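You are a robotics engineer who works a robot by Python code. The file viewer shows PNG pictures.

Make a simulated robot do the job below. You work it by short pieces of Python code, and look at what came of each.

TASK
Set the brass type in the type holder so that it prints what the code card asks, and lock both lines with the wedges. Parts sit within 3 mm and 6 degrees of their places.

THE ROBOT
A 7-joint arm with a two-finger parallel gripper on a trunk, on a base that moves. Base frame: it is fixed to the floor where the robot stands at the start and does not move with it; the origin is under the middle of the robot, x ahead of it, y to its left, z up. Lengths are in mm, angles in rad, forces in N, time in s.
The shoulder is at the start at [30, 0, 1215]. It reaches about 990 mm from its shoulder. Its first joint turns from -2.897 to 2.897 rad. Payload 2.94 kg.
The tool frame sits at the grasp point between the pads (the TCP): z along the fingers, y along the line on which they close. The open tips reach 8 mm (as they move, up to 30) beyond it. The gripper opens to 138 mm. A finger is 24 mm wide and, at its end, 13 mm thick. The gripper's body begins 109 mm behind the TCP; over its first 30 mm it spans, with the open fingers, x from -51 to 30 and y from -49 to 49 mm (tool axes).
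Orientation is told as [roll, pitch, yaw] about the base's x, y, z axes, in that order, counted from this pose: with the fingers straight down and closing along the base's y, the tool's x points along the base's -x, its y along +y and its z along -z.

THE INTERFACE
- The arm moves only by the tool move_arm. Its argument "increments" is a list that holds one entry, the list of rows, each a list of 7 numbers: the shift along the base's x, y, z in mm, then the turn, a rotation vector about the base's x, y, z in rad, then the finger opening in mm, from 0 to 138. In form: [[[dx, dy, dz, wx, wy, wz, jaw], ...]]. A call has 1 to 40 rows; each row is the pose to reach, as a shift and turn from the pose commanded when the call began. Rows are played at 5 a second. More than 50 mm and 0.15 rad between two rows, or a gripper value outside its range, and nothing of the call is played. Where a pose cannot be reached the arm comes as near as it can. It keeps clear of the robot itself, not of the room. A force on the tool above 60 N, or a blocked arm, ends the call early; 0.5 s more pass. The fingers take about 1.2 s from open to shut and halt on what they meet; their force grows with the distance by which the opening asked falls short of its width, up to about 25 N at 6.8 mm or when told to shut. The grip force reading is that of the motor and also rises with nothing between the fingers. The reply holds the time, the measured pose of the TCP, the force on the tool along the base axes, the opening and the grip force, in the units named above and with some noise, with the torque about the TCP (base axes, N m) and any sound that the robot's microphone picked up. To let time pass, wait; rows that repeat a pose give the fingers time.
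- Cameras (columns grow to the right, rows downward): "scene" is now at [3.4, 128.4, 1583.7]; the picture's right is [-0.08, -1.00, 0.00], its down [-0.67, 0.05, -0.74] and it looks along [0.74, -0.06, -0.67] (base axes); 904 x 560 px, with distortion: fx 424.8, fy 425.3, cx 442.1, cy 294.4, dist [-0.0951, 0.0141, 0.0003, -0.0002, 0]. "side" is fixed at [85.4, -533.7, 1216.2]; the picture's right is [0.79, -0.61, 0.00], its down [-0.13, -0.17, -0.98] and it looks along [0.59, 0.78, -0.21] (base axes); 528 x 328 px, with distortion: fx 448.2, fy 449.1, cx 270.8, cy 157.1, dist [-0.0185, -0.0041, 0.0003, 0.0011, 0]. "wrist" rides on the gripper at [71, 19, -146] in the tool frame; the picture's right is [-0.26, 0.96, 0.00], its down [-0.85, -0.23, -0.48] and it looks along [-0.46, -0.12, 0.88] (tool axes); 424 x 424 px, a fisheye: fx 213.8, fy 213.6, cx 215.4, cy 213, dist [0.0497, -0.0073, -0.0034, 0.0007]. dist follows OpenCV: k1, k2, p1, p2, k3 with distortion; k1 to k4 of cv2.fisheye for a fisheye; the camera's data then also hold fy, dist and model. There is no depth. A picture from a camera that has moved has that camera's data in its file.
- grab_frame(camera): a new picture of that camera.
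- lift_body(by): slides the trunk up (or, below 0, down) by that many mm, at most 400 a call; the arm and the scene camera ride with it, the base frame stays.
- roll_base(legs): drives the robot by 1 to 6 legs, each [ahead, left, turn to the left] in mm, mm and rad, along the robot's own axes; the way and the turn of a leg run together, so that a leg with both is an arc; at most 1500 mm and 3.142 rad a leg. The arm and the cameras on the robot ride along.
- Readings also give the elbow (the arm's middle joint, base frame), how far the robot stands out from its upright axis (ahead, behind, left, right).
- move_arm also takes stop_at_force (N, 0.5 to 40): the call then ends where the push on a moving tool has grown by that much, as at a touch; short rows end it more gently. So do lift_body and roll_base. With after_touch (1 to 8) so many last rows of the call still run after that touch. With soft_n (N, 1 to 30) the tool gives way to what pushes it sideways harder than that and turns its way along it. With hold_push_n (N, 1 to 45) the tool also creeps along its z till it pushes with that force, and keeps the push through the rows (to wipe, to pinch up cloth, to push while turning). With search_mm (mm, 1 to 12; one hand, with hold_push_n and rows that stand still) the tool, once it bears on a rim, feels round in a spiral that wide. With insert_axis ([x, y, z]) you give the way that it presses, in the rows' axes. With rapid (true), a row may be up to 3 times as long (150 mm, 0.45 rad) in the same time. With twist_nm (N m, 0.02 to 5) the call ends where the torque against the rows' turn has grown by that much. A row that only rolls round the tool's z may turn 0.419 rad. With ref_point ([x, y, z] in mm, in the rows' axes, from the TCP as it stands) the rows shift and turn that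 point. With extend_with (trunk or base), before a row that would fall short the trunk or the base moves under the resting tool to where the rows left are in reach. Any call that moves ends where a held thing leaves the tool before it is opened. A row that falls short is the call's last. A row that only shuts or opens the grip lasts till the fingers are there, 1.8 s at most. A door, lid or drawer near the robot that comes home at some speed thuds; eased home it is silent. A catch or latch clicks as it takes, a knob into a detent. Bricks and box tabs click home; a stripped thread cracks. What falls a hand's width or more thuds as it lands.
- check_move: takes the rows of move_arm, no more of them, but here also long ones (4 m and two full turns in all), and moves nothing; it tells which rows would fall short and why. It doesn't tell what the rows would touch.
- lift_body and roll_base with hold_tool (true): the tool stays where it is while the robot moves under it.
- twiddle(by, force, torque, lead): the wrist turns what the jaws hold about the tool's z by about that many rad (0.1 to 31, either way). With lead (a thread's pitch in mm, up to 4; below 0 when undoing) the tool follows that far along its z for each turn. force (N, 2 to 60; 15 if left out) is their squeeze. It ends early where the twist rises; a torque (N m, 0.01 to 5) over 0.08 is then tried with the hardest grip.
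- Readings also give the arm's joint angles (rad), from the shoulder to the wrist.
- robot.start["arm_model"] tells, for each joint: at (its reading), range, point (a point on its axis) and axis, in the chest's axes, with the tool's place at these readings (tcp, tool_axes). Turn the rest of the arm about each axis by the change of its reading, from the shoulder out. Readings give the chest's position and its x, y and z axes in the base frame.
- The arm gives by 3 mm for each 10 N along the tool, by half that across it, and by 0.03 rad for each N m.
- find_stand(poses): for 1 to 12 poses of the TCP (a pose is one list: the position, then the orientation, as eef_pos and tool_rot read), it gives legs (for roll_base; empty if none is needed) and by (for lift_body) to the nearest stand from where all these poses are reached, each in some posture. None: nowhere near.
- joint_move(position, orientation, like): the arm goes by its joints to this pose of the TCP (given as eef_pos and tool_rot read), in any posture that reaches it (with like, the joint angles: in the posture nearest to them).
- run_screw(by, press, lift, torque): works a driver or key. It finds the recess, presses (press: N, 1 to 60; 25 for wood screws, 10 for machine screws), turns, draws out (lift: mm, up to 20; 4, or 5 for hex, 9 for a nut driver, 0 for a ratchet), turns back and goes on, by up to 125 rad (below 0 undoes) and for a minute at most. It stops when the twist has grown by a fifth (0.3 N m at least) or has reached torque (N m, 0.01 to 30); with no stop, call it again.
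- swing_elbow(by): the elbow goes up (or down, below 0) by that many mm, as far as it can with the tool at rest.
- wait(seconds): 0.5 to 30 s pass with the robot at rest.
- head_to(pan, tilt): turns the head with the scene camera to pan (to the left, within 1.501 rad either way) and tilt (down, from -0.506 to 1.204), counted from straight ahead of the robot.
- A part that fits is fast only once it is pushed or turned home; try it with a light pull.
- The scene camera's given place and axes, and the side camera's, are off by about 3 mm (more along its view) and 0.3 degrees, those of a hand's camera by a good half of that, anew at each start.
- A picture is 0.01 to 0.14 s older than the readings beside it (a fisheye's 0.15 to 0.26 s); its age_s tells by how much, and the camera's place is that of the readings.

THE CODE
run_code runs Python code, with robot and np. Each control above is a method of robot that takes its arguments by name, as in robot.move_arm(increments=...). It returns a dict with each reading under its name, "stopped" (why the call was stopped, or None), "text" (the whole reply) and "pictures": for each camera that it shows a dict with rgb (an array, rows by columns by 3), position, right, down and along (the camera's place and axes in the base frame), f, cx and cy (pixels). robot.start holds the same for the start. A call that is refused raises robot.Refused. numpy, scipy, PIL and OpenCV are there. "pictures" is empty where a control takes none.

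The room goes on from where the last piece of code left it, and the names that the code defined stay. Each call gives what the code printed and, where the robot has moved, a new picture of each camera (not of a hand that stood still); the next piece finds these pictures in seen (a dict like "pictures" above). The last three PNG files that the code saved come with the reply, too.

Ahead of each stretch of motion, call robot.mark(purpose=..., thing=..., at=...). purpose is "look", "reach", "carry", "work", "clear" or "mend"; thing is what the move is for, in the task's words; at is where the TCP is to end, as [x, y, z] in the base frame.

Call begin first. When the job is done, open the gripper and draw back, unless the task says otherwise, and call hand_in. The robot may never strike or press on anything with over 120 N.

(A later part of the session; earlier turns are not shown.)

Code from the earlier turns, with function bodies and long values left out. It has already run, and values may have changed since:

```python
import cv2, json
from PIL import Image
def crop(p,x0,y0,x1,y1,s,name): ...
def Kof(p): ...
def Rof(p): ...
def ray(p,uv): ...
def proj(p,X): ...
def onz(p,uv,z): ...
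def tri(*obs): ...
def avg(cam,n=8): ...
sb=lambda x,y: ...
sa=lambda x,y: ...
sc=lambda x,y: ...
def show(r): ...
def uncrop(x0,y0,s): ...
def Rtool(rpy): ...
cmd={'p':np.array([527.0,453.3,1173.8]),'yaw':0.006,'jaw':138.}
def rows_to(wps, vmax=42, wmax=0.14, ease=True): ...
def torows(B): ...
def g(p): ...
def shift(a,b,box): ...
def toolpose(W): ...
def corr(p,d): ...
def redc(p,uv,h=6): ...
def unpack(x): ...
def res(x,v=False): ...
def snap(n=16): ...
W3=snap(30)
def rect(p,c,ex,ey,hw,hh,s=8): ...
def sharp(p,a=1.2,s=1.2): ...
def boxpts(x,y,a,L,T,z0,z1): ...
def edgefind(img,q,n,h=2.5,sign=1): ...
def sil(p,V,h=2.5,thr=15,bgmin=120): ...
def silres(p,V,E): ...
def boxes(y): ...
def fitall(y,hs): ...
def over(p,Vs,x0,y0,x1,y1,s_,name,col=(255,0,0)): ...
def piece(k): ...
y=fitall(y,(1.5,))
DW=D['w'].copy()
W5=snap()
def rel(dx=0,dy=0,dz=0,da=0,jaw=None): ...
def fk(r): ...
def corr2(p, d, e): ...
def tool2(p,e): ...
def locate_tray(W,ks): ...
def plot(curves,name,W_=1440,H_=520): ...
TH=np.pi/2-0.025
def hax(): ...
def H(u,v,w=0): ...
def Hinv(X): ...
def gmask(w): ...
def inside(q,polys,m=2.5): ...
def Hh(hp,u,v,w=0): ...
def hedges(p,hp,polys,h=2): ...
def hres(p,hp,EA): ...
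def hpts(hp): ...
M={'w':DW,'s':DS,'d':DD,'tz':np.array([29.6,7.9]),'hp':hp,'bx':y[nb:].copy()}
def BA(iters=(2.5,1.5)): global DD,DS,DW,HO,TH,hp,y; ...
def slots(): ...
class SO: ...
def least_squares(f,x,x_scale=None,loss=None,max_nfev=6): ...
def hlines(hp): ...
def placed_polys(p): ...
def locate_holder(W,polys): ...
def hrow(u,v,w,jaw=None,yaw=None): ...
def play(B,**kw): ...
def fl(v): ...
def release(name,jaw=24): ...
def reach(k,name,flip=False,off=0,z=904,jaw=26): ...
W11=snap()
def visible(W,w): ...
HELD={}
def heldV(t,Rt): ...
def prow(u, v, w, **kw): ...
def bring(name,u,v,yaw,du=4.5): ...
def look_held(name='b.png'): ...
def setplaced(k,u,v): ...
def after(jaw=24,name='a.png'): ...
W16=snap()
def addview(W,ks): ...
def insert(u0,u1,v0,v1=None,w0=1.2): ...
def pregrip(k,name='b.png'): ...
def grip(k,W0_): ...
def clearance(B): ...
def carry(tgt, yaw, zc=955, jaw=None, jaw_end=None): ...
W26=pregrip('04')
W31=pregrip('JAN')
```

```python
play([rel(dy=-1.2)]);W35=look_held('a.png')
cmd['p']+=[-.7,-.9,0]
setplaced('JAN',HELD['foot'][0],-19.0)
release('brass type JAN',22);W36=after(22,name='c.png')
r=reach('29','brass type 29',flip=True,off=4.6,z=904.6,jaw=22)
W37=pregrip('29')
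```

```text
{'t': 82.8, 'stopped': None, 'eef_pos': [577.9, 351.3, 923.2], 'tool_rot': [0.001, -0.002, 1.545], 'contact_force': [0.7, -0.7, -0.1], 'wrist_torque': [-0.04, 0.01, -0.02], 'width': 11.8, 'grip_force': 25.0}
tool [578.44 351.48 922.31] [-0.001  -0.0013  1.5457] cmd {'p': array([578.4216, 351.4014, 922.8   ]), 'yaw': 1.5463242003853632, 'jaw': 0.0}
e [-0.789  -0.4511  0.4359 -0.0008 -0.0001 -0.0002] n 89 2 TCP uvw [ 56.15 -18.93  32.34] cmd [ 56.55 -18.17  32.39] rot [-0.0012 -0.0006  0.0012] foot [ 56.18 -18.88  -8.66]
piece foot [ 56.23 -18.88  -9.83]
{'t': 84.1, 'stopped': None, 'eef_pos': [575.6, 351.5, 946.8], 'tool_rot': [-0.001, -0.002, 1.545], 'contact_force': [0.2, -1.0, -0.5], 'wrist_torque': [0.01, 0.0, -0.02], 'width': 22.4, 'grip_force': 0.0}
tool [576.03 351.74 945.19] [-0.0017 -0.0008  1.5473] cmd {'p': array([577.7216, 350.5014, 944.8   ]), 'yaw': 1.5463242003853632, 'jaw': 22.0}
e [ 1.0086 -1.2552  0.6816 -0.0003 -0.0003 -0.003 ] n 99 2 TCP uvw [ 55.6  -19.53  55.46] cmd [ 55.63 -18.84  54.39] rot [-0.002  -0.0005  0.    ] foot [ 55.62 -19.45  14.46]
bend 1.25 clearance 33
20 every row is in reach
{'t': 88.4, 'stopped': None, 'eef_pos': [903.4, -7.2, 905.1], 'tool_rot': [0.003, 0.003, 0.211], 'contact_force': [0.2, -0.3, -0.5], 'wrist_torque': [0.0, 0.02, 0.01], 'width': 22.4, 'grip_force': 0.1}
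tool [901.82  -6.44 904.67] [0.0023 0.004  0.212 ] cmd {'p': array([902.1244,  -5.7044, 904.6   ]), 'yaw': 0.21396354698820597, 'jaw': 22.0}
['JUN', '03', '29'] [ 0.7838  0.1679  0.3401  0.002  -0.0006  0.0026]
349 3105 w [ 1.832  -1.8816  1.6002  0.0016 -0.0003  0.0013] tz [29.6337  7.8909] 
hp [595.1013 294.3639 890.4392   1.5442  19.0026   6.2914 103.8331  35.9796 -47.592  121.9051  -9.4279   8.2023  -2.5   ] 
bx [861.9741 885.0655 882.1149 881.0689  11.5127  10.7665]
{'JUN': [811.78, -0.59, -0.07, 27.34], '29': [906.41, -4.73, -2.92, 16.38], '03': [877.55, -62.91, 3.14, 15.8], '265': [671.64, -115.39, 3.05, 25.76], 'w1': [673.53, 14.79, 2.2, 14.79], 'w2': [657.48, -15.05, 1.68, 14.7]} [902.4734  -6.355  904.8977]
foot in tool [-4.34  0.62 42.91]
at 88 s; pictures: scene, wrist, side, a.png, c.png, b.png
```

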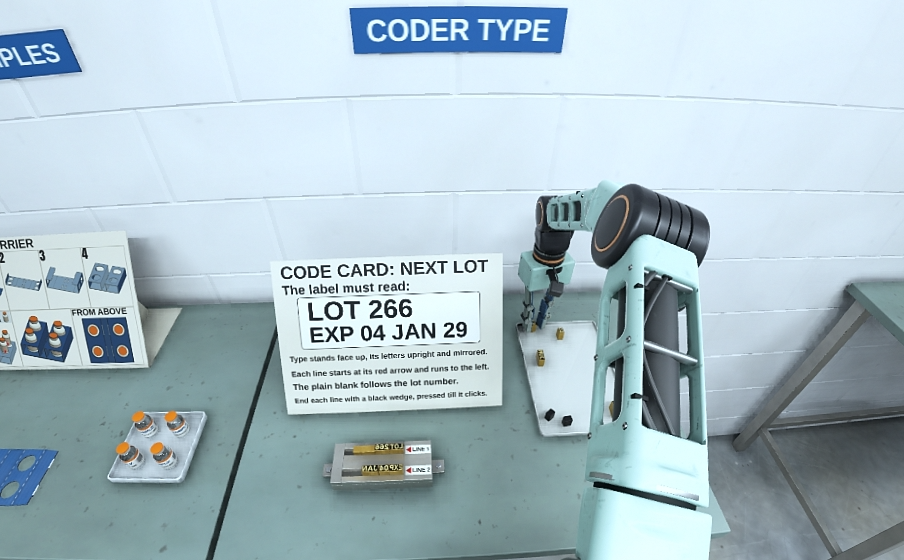

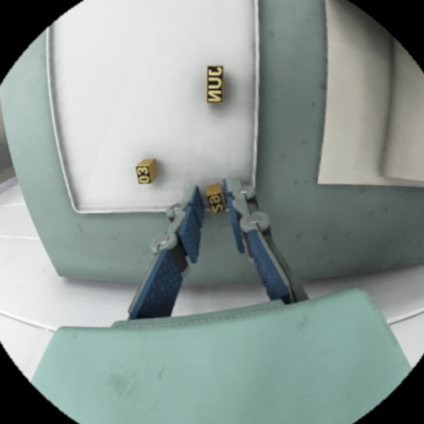

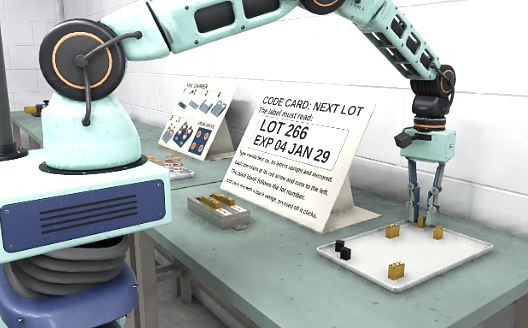

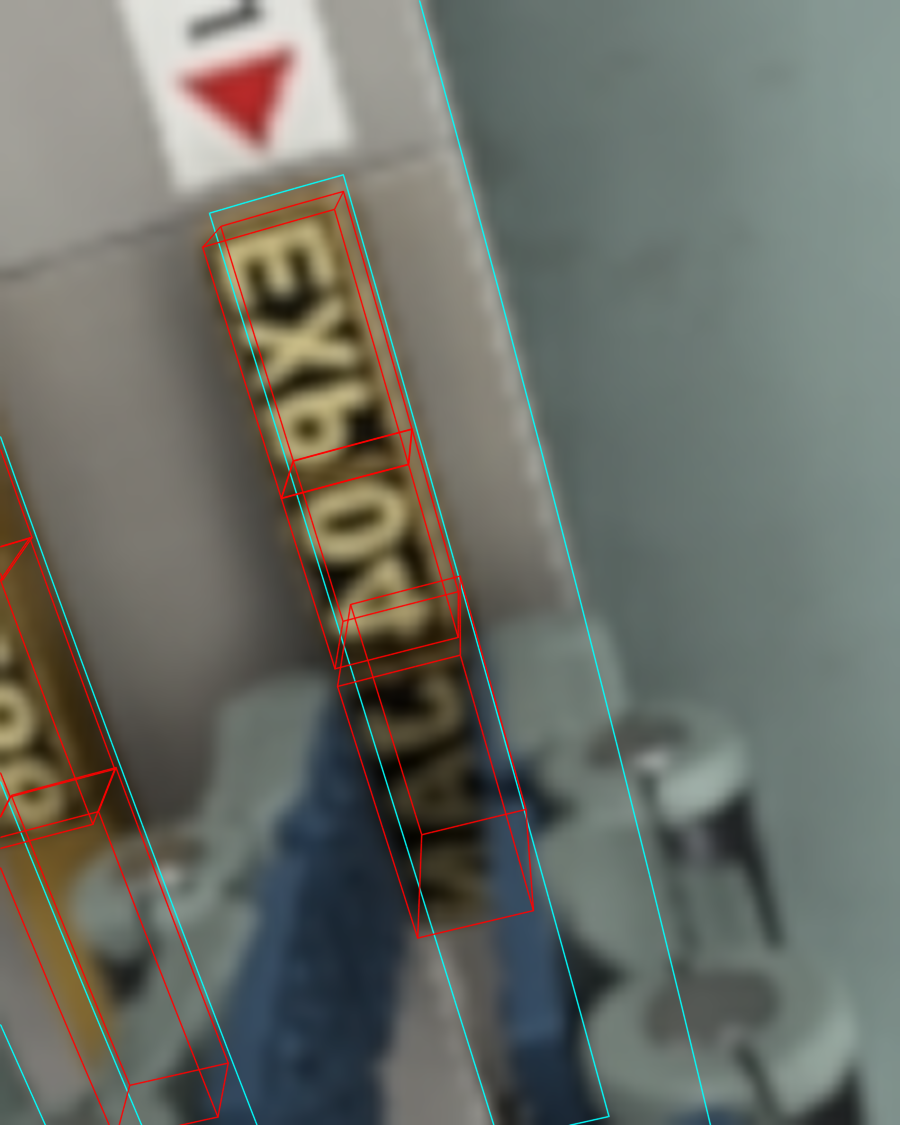

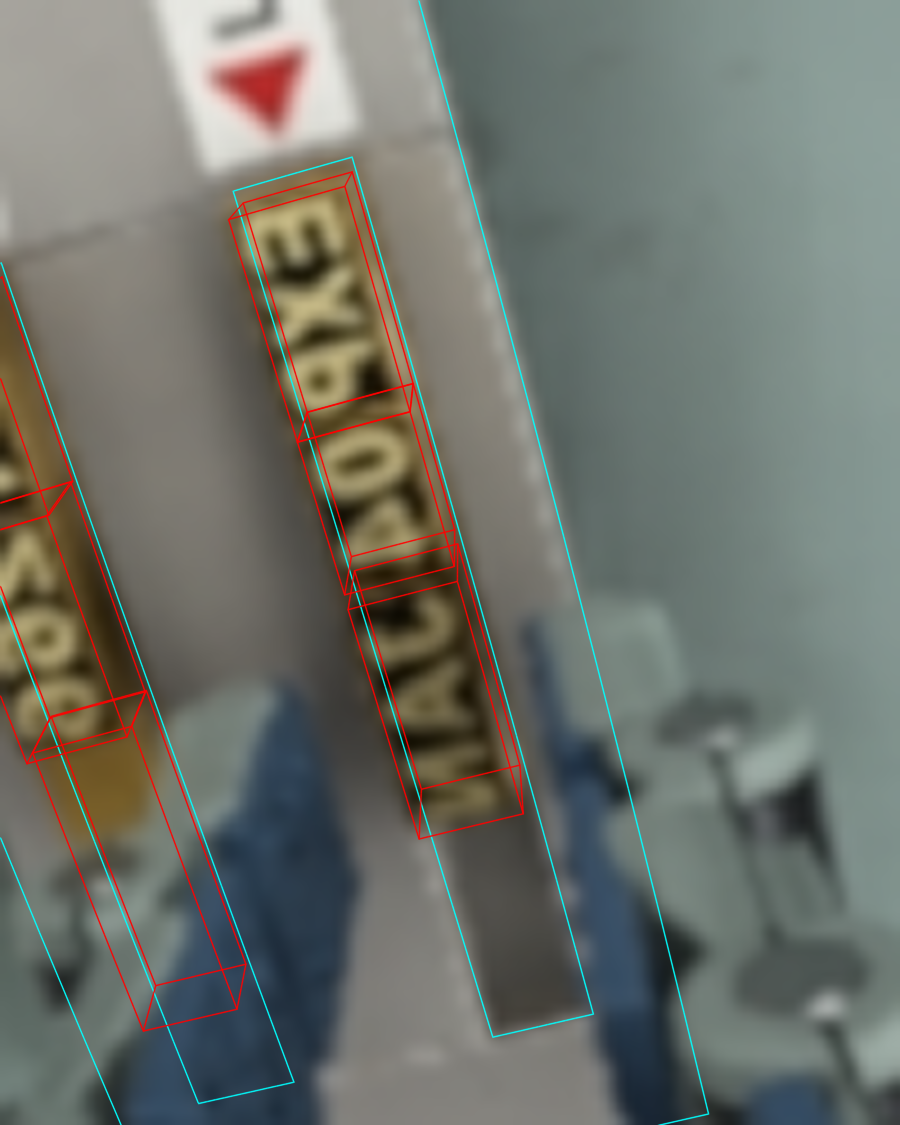

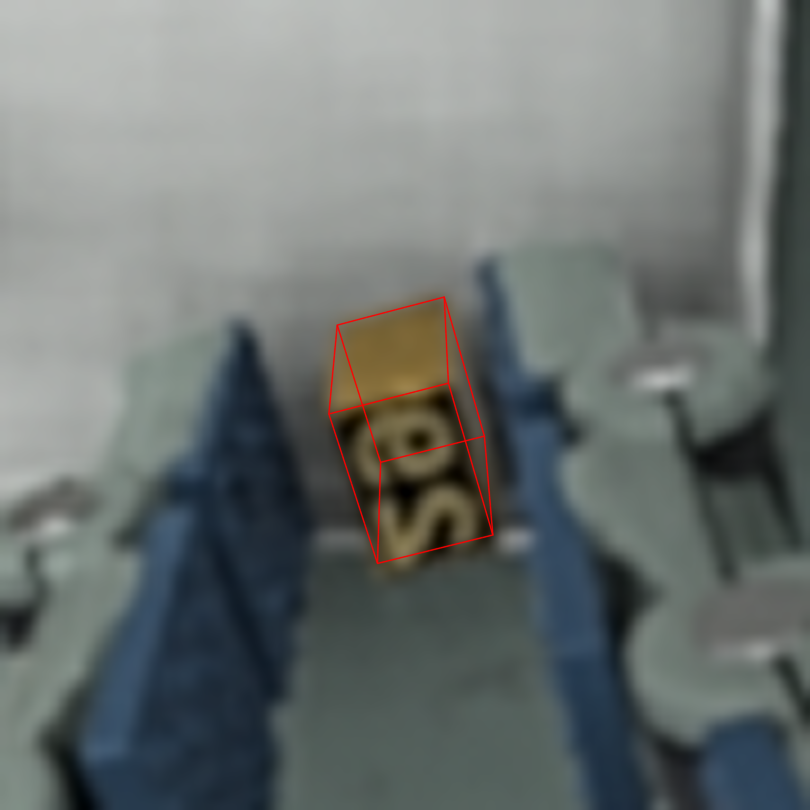

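```python
W38=grip('29',W37)
W39=bring('brass type 29',79.4,-19.0,TH-np.pi)
```

```text
{'t': 89.6, 'stopped': None, 'eef_pos': [903.5, -7.2, 905.0], 'tool_rot': [0.003, 0.003, 0.211], 'contact_force': [-0.5, 0.3, -0.4], 'wrist_torque': [-0.01, -0.04, -0.03], 'width': 12.2, 'grip_force': 24.8}
EXTRA ['mean force: [0.03, -0.18, 0.16]']
tool [901.94  -6.53 904.58] [0.0024 0.0039 0.2119] cmd {'p': array([902.1244,  -5.7044, 904.6   ]), 'yaw': 0.21396354698820597, 'jaw': 0.0}
bend 1.25 clearance 39
21 every row is in reach
{'t': 93.9, 'stopped': None, 'eef_pos': [579.1, 380.4, 936.1], 'tool_rot': [-0.001, 0.001, -1.6], 'contact_force': [0.1, 0.4, -0.8], 'wrist_torque': [-0.01, 0.0, -0.01], 'width': 12.2, 'grip_force': 24.9}
tool [580.45 379.27 935.78] [-0.0011  0.002  -1.5987] cmd {'p': array([578.3586, 379.5745, 935.5502]), 'yaw': -1.5973589385708051, 'jaw': 0.0}
e [-2.5017 -0.6723  1.2404 -0.0001  0.0001 -0.    ] n 56 0 TCP uvw [ 83.75 -19.38  46.58] cmd [ 84.74 -19.    45.11] rot [-0.0013  0.0019 -0.0014] foot [ 83.83 -19.43   5.58]
piece foot [ 79.49 -19.44   3.66]
at 94 s; pictures: scene, wrist, side, a.png, b.png
```

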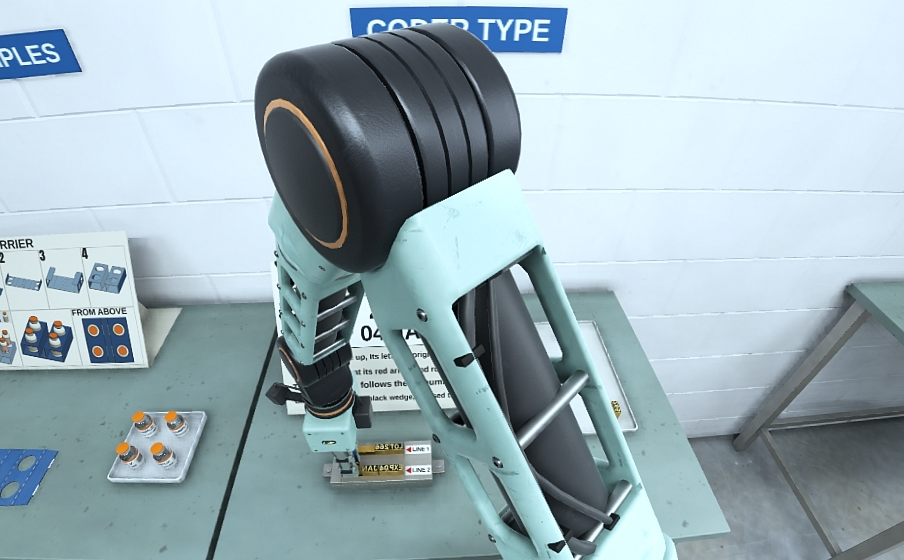

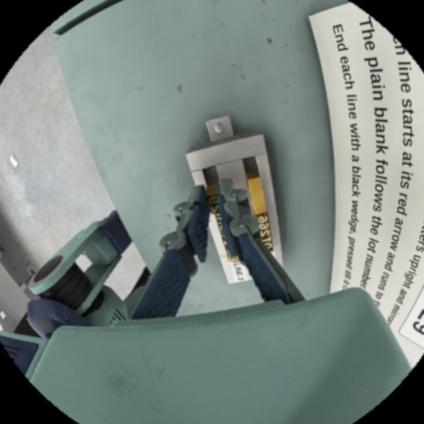

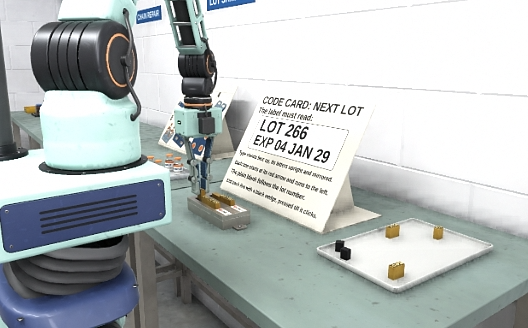

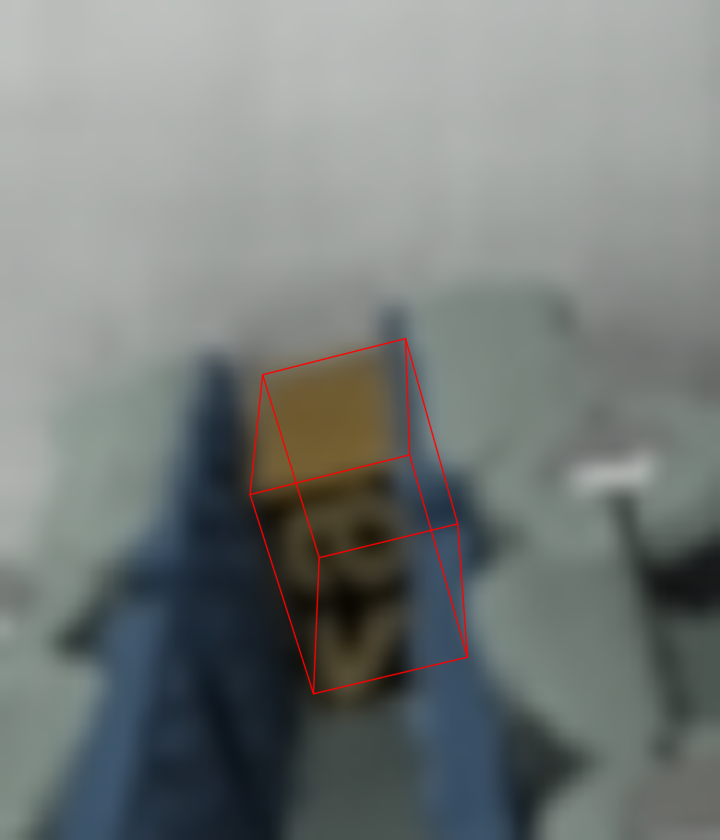

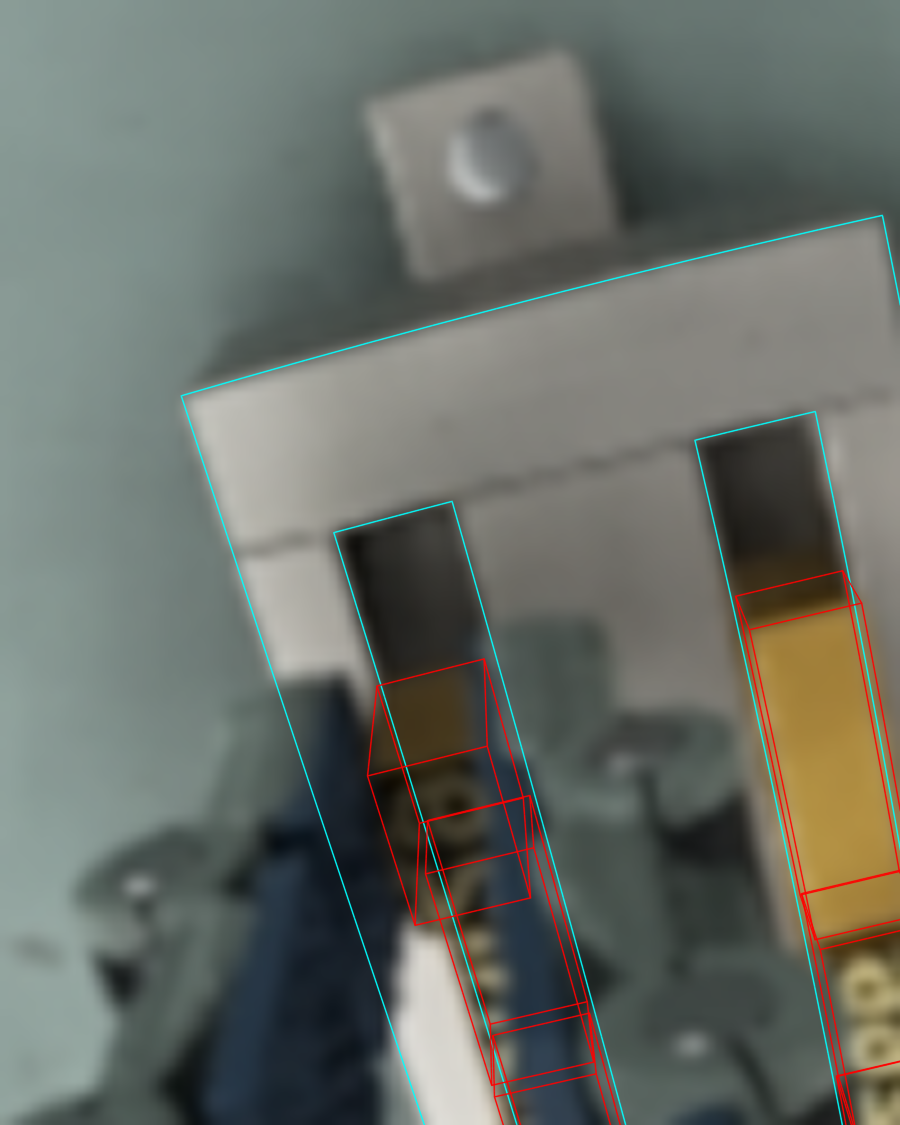

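```python
W40=insert(80.6,78.7,-18.55,-18.6,w0=1.2)
```

```text
{'t': 96.1, 'stopped': "stopped in row 8: the force on the tool changed by as much as was asked; the commanded pose now lies on the row's line, as far along as the tool got", 'eef_pos': [578.9, 379.3, 926.0], 'tool_rot': [-0.003, 0.002, -1.6], 'contact_force': [-2.7, 0.3, 0.2], 'wrist_torque': [0.02, 0.06, -0.02], 'width': 12.2, 'grip_force': 24.8}
tool [578.95 378.3  926.02] [-0.0042  0.0023 -1.5981] cmd {'p': array([578.7133, 377.8644, 926.    ]), 'yaw': -1.5973589385708051, 'jaw': 0.0}
e [-0.2714  0.6901 -0.1219  0.     -0.     -0.0002] n 51 0 TCP uvw [ 84.16 -18.66  35.46] cmd [ 83.04 -18.6   35.56] rot [-0.0042  0.0023 -0.0009] foot [ 84.26 -18.83  -5.54]
piece foot [ 79.92 -18.84  -7.46]
at 96 s; pictures: scene, wrist, side, b.png
```

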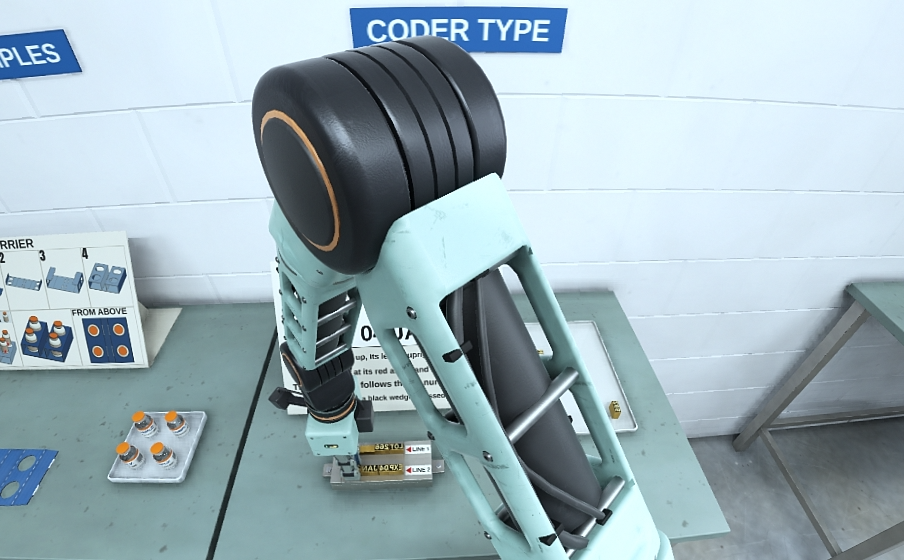

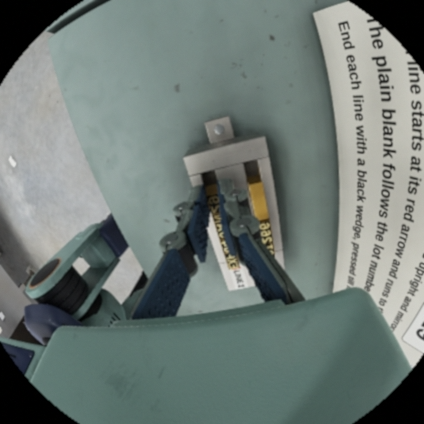

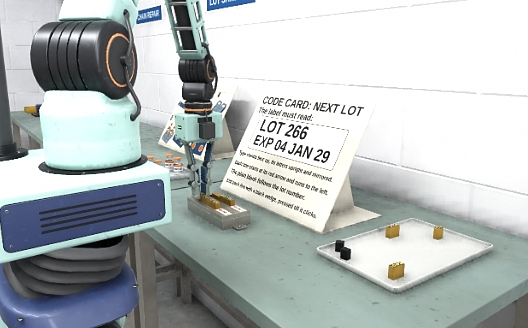

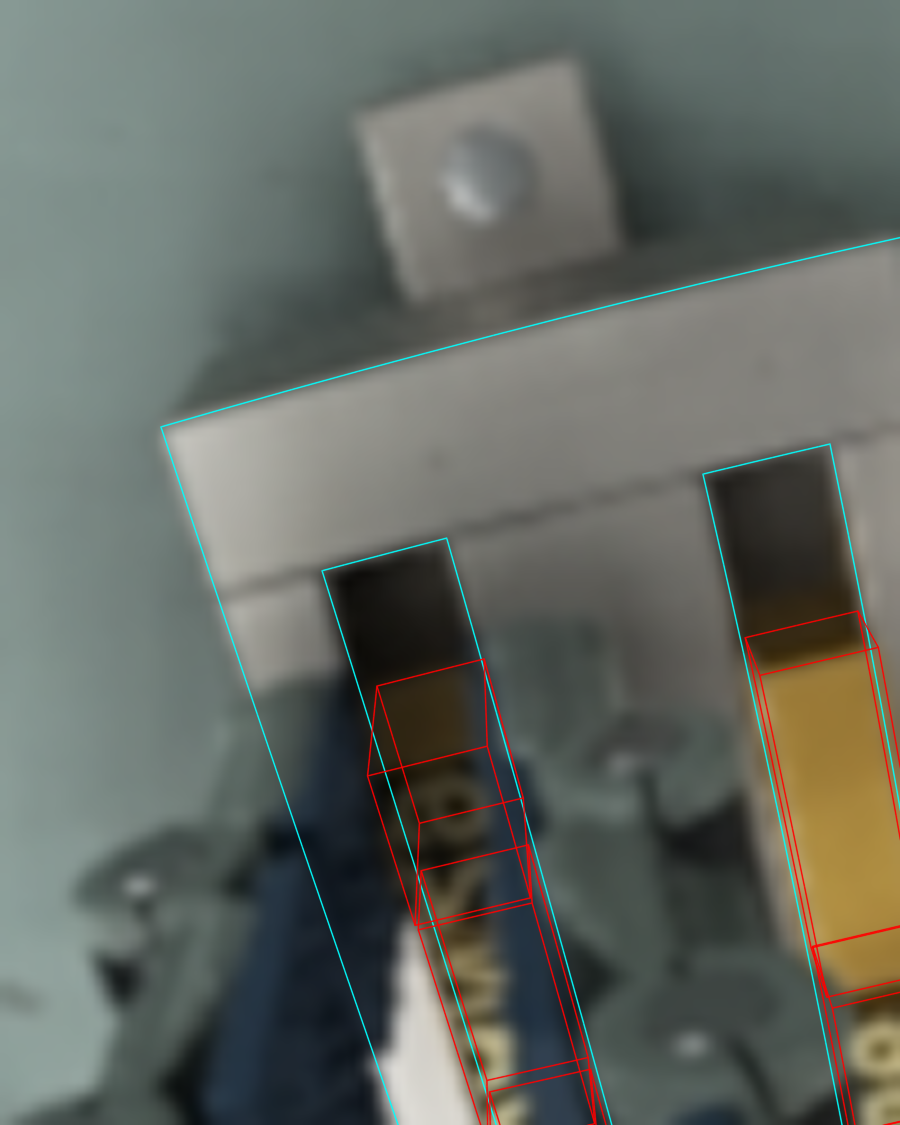

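```python
play([prow(78.2,-19.2,w) for w in(-8.2,-9.2,-10.2,-11.2,-12.2,-13.2)],stop_at_force=4);W41=look_held()
```

```text
{'t': 97.6, 'stopped': "stopped in row 5: the force on the tool changed by as much as was asked; the commanded pose now lies on the row's line, as far along as the tool got", 'eef_pos': [578.2, 378.0, 923.0], 'tool_rot': [-0.001, 0.002, -1.6], 'contact_force': [-0.1, -0.2, 0.0], 'wrist_torque': [0.01, -0.01, 0.01], 'width': 12.2, 'grip_force': 25.0}
tool [577.99 377.72 923.03] [-0.0023  0.003  -1.5986] cmd {'p': array([578.1002, 377.3805, 923.    ]), 'yaw': -1.5973589385708051, 'jaw': 0.0}
e [ 0.5707  0.2041  0.3543 -0.0002 -0.0001  0.0001] n 52 0 TCP uvw [ 83.09 -18.75  32.94] cmd [ 82.54 -19.2   32.56] rot [-0.0022  0.0029 -0.0012] foot [ 83.21 -18.84  -8.06]
piece foot [ 78.88 -18.85  -9.98]
at 98 s; pictures: scene, wrist, side, b.png
```

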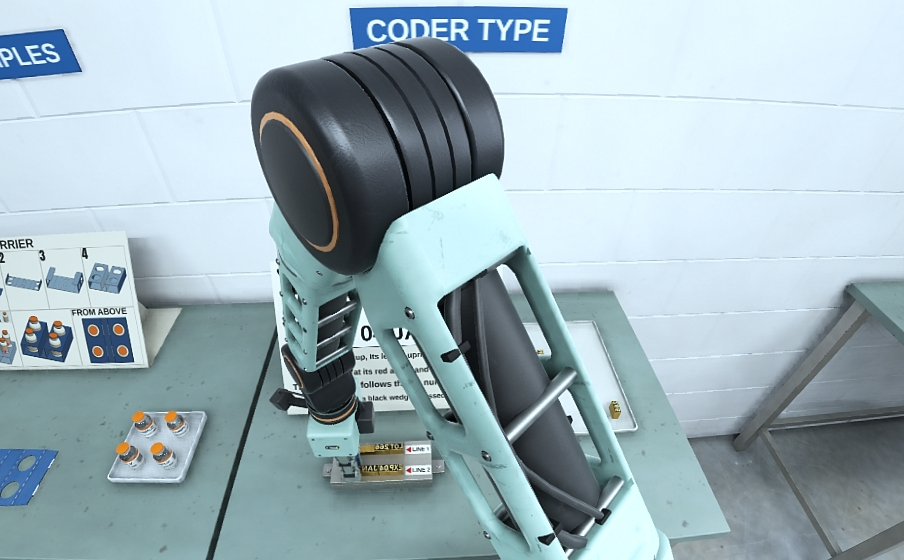

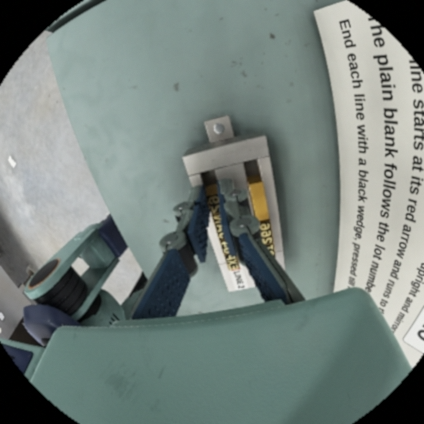

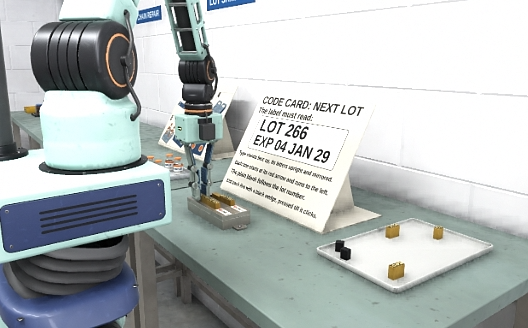

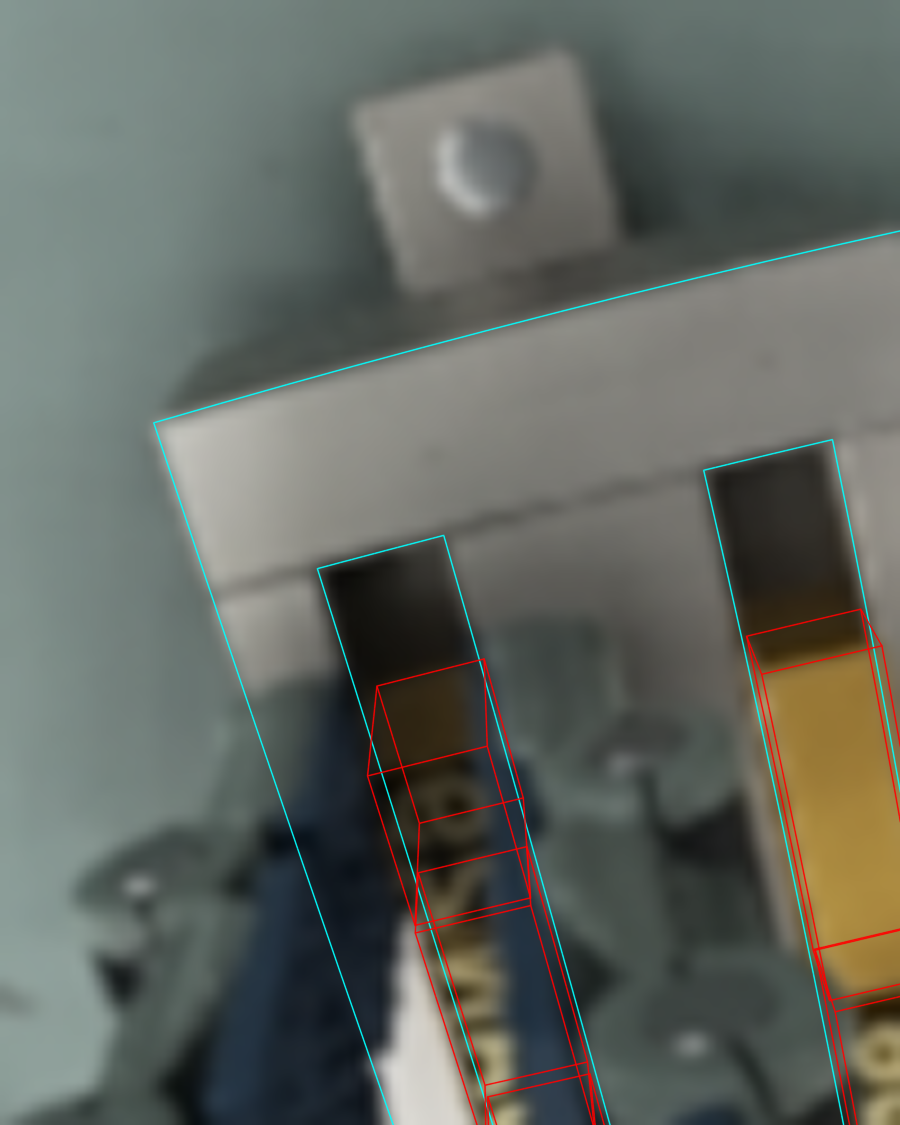

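```python
robot.mark(purpose='clear',thing='brass type 29',at=fl(cmd['p']+[0,-1,22]))
play([rel(dy=-1.1),rel(dy=-1.1,jaw=22),rel(dy=-1.1,dz=7,jaw=22),rel(dy=-1.1,dz=22,jaw=22)])
setplaced('29',78.4,-18.9);W42=after(22,name='c.png')
T=[]
for W in (W3,W5,W11,W16,W26,W31):
    col=[]
    for k in('w1','w2'):
        q=proj(corr2(W,DW,M[id(W)]),boxes(y)[k]).mean(0).round().astype(int)
        c=W['f32'][q[1]-17:q[1]+17,q[0]-17:q[0]+17]; c=cv2.resize(c,None,fx=7,fy=7,interpolation=cv2.INTER_CUBIC); col.append((np.clip(c/255,0,1)**.55*255).astype(np.uint8))
    T.append(np.vstack(col))
Image.fromarray(np.hstack(T)).save('a.png')
Dx=avg('side',16);crop(((Dx['f32']/255)**.55*255).astype(np.uint8),328,233,358,266,24,'b.png')
```

```text
{'t': 99.0, 'stopped': None, 'eef_pos': [577.1, 376.9, 945.0], 'tool_rot': [0.001, 0.002, -1.598], 'contact_force': [0.5, 0.6, -0.4], 'wrist_torque': [-0.01, 0.0, 0.01], 'width': 21.8, 'grip_force': 0.1}
tool [576.84 375.46 944.34] [-0.0012  0.0054 -1.599 ] cmd {'p': array([578.1002, 376.2805, 945.    ]), 'yaw': -1.5973589385708051, 'jaw': 22.0}
e [ 0.926   1.3366 -3.5208  0.0015 -0.0001  0.0005] n 81 0 TCP uvw [ 81.95 -19.52  50.38] cmd [ 81.44 -19.17  54.56] rot [-0.0011  0.0068 -0.0012] foot [ 82.23 -19.56   9.38]
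at 99 s; pictures: scene, wrist, side, c.png, a.png, b.png
```

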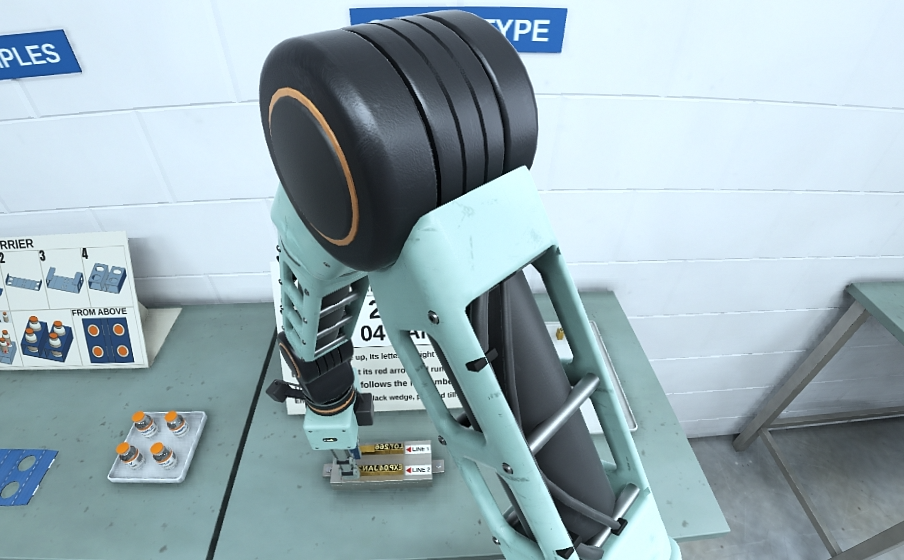

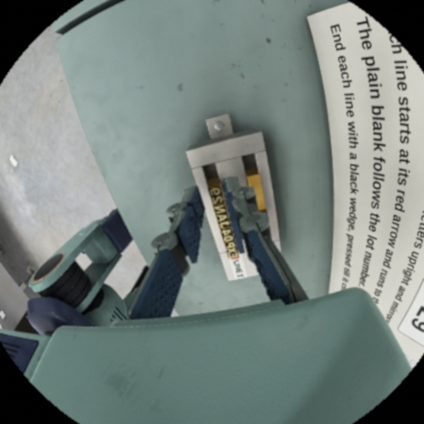

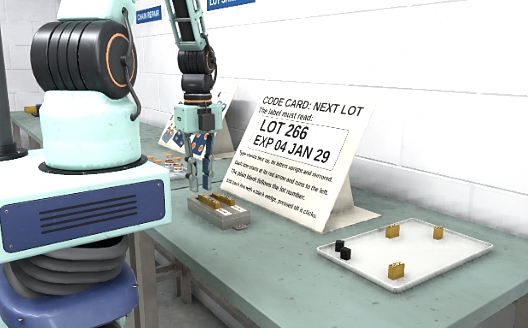

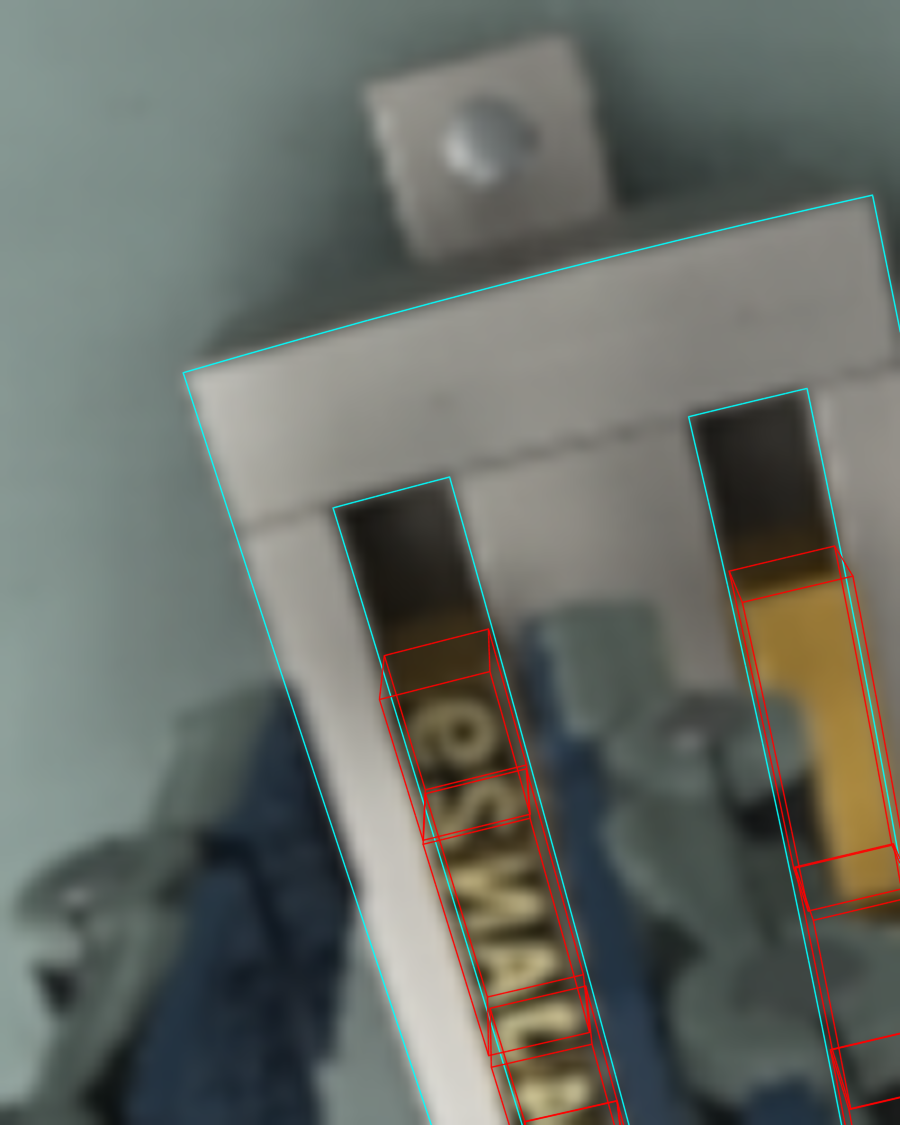

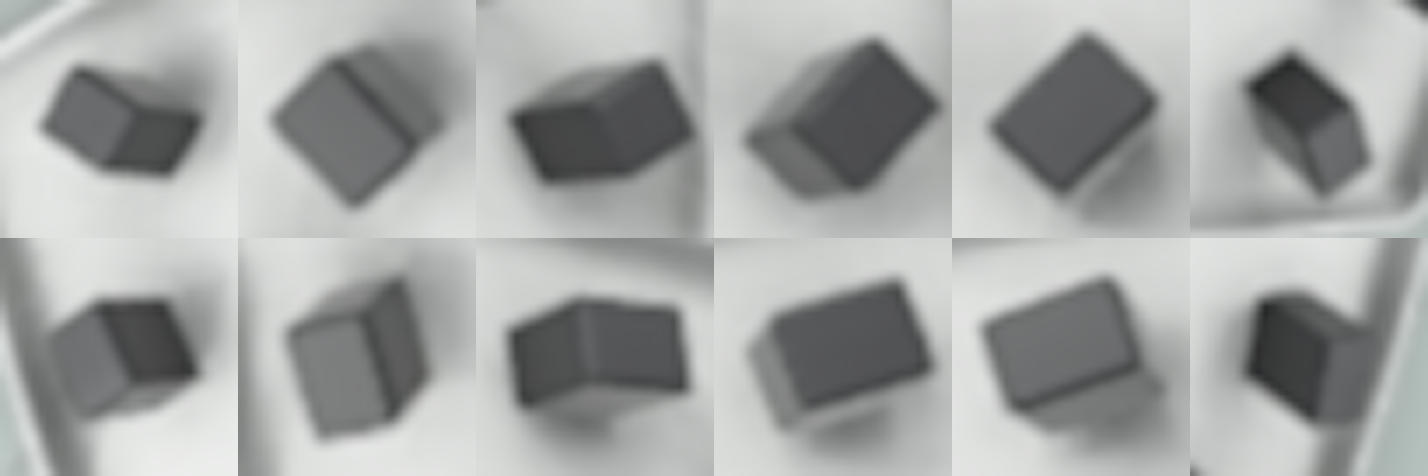

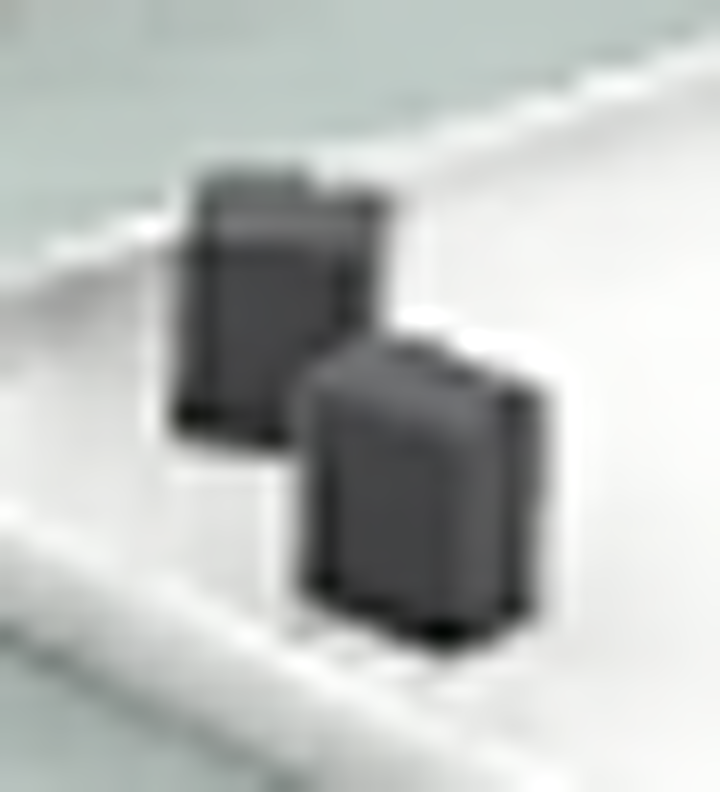

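```python
def reach(k,name,flip=False,off=0,z=904,jaw=26):
    x_,y_,a,L=piece(k); psi=a if not flip else (a-np.pi if a>0 else a+np.pi)
    tg=np.array([x_+off*np.cos(a),y_+off*np.sin(a),z])
    robot.mark(purpose='reach',thing=name,at=fl([*tg[:2],904]))
    B=np.vstack([carry(np.r_[tg[:2],926],psi,zc=945,jaw_end=jaw),[(*tg[:2],z+h,psi,jaw) for h in (12,5,1.5,0) if z+h<924]])
    c=robot.check_move(increments=[torows(B)])['text'];print(len(B),c);assert c.startswith('every')
    return play(B)
r=reach('w1','wedge for line 1',flip=True,off=5.5,z=915,jaw=18.5)
W43=pregrip('w1')
t,Rt=tool2(W43,M[id(W43)]);print(((boxes(y)['w2']-t)@Rt)[1::2].round(1))
```

```text
bend 0.5 clearance 45
14 every row is in reach
{'t': 101.9, 'stopped': None, 'eef_pos': [672.7, 19.0, 913.0], 'tool_rot': [0.002, 0.001, -0.946], 'contact_force': [-0.3, 0.5, -0.7], 'wrist_torque': [0.01, -0.01, 0.03], 'width': 19.4, 'grip_force': 0.1}
tool [673.24  18.66 913.21] [ 0.0016 -0.0006 -0.9462] cmd {'p': array([670.3046,  19.2468, 915.    ]), 'yaw': -0.9437996983332138, 'jaw': 18.5}
['JUN', 'w1'] [-0.512  -0.0991  0.056  -0.0001  0.0003 -0.0001]
356 3158 w [ 1.8483 -1.881   1.6216  0.0015 -0.0002  0.0013] tz [29.6322  7.8909] 
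hp [595.122  294.3479 890.4503   1.5442  19.0001   6.2905 103.8201  35.9748 -47.5854 121.8899  -9.4262   8.2013  -2.5   ] 
bx [861.9756 885.0305 882.089  881.0601  11.5186  10.7461]
{'JUN': [811.77, -0.58, -0.07, 27.16], '03': [877.6, -62.9, 3.13, 15.8], '265': [671.71, -115.37, 3.05, 25.77], 'w1': [673.6, 14.8, 2.19, 14.78], 'w2': [657.54, -15.04, 1.68, 14.71]} [672.8083  18.5649 913.2404]
foot in tool [-3.49 -1.63 51.26]
[[-27.4 -31.   32.2]
 [-22.1 -40.4  32.1]
 [-14.5 -23.8  32.2]
 [ -9.3 -33.2  32.1]]
at 102 s; pictures: scene, wrist, side, b.png
```

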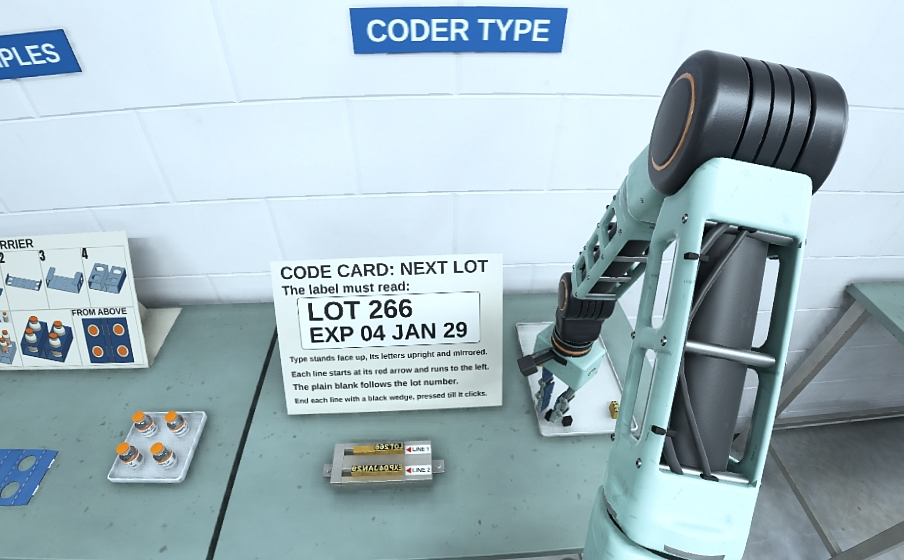

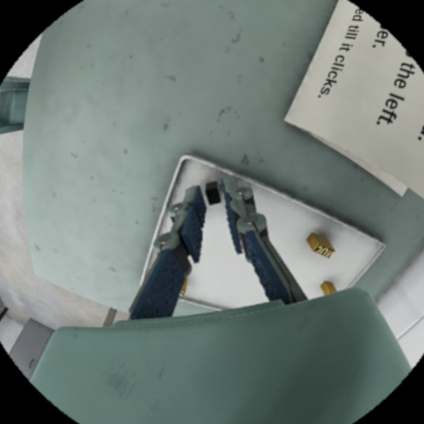

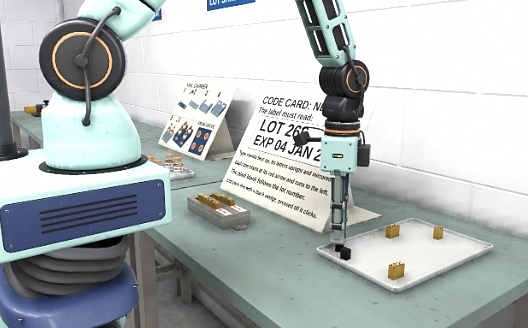

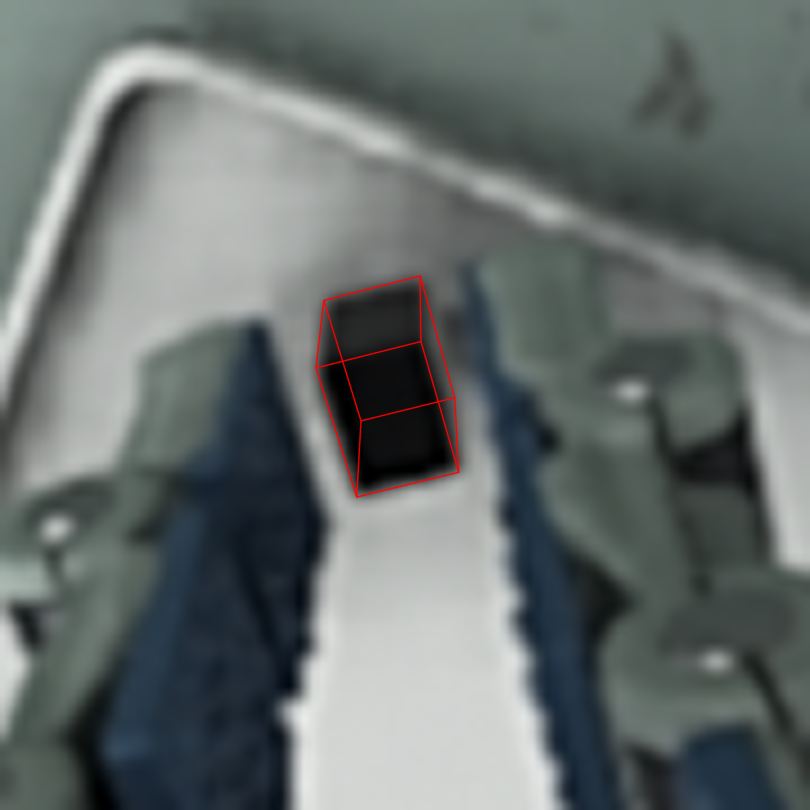

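```python
play([(669.3,20.0,z,cmd['yaw']-.002,18.5) for z in(912,908,905.6,904.8)])
W44=pregrip('w1')
Dx=avg('side',4);crop(Dx,318,220,368,270,16,'c.png')
```

```text
{'t': 103.0, 'stopped': None, 'eef_pos': [669.6, 21.6, 904.6], 'tool_rot': [0.002, -0.001, -0.946], 'contact_force': [0.2, -0.1, -0.1], 'wrist_torque': [0.02, -0.02, 0.01], 'width': 19.4, 'grip_force': 0.1}
tool [670.83  20.29 903.79] [ 0.0022 -0.0005 -0.9472] cmd {'p': array([669.3,  20. , 904.8]), 'yaw': -0.9457996983332138, 'jaw': 18.5}
['JUN', 'w1'] [ 0.3044  0.2591  0.0589  0.     -0.0004 -0.0003]
361 3204 w [ 1.8548 -1.8835  1.6015  0.0015 -0.0002  0.0013] tz [29.6338  7.8908] 
hp [595.1069 294.3465 890.4462   1.5442  19.0018   6.2911 103.8295  35.9781 -47.5899 121.901   -9.4272   8.202   -2.5   ] 
bx [862.0039 885.0208 882.0863 881.0788  11.5294  10.7354]
{'JUN': [811.68, -0.58, -0.07, 27.04], '03': [877.56, -62.9, 3.13, 15.81], '265': [671.67, -115.39, 3.05, 25.77], 'w1': [673.55, 14.77, 2.19, 14.79], 'w2': [657.5, -15.06, 1.68, 14.71]} [671.0936  20.5099 903.8444]
foot in tool [-6.06 -1.46 41.84]
at 103 s; pictures: scene, wrist, side, b.png, c.png
```

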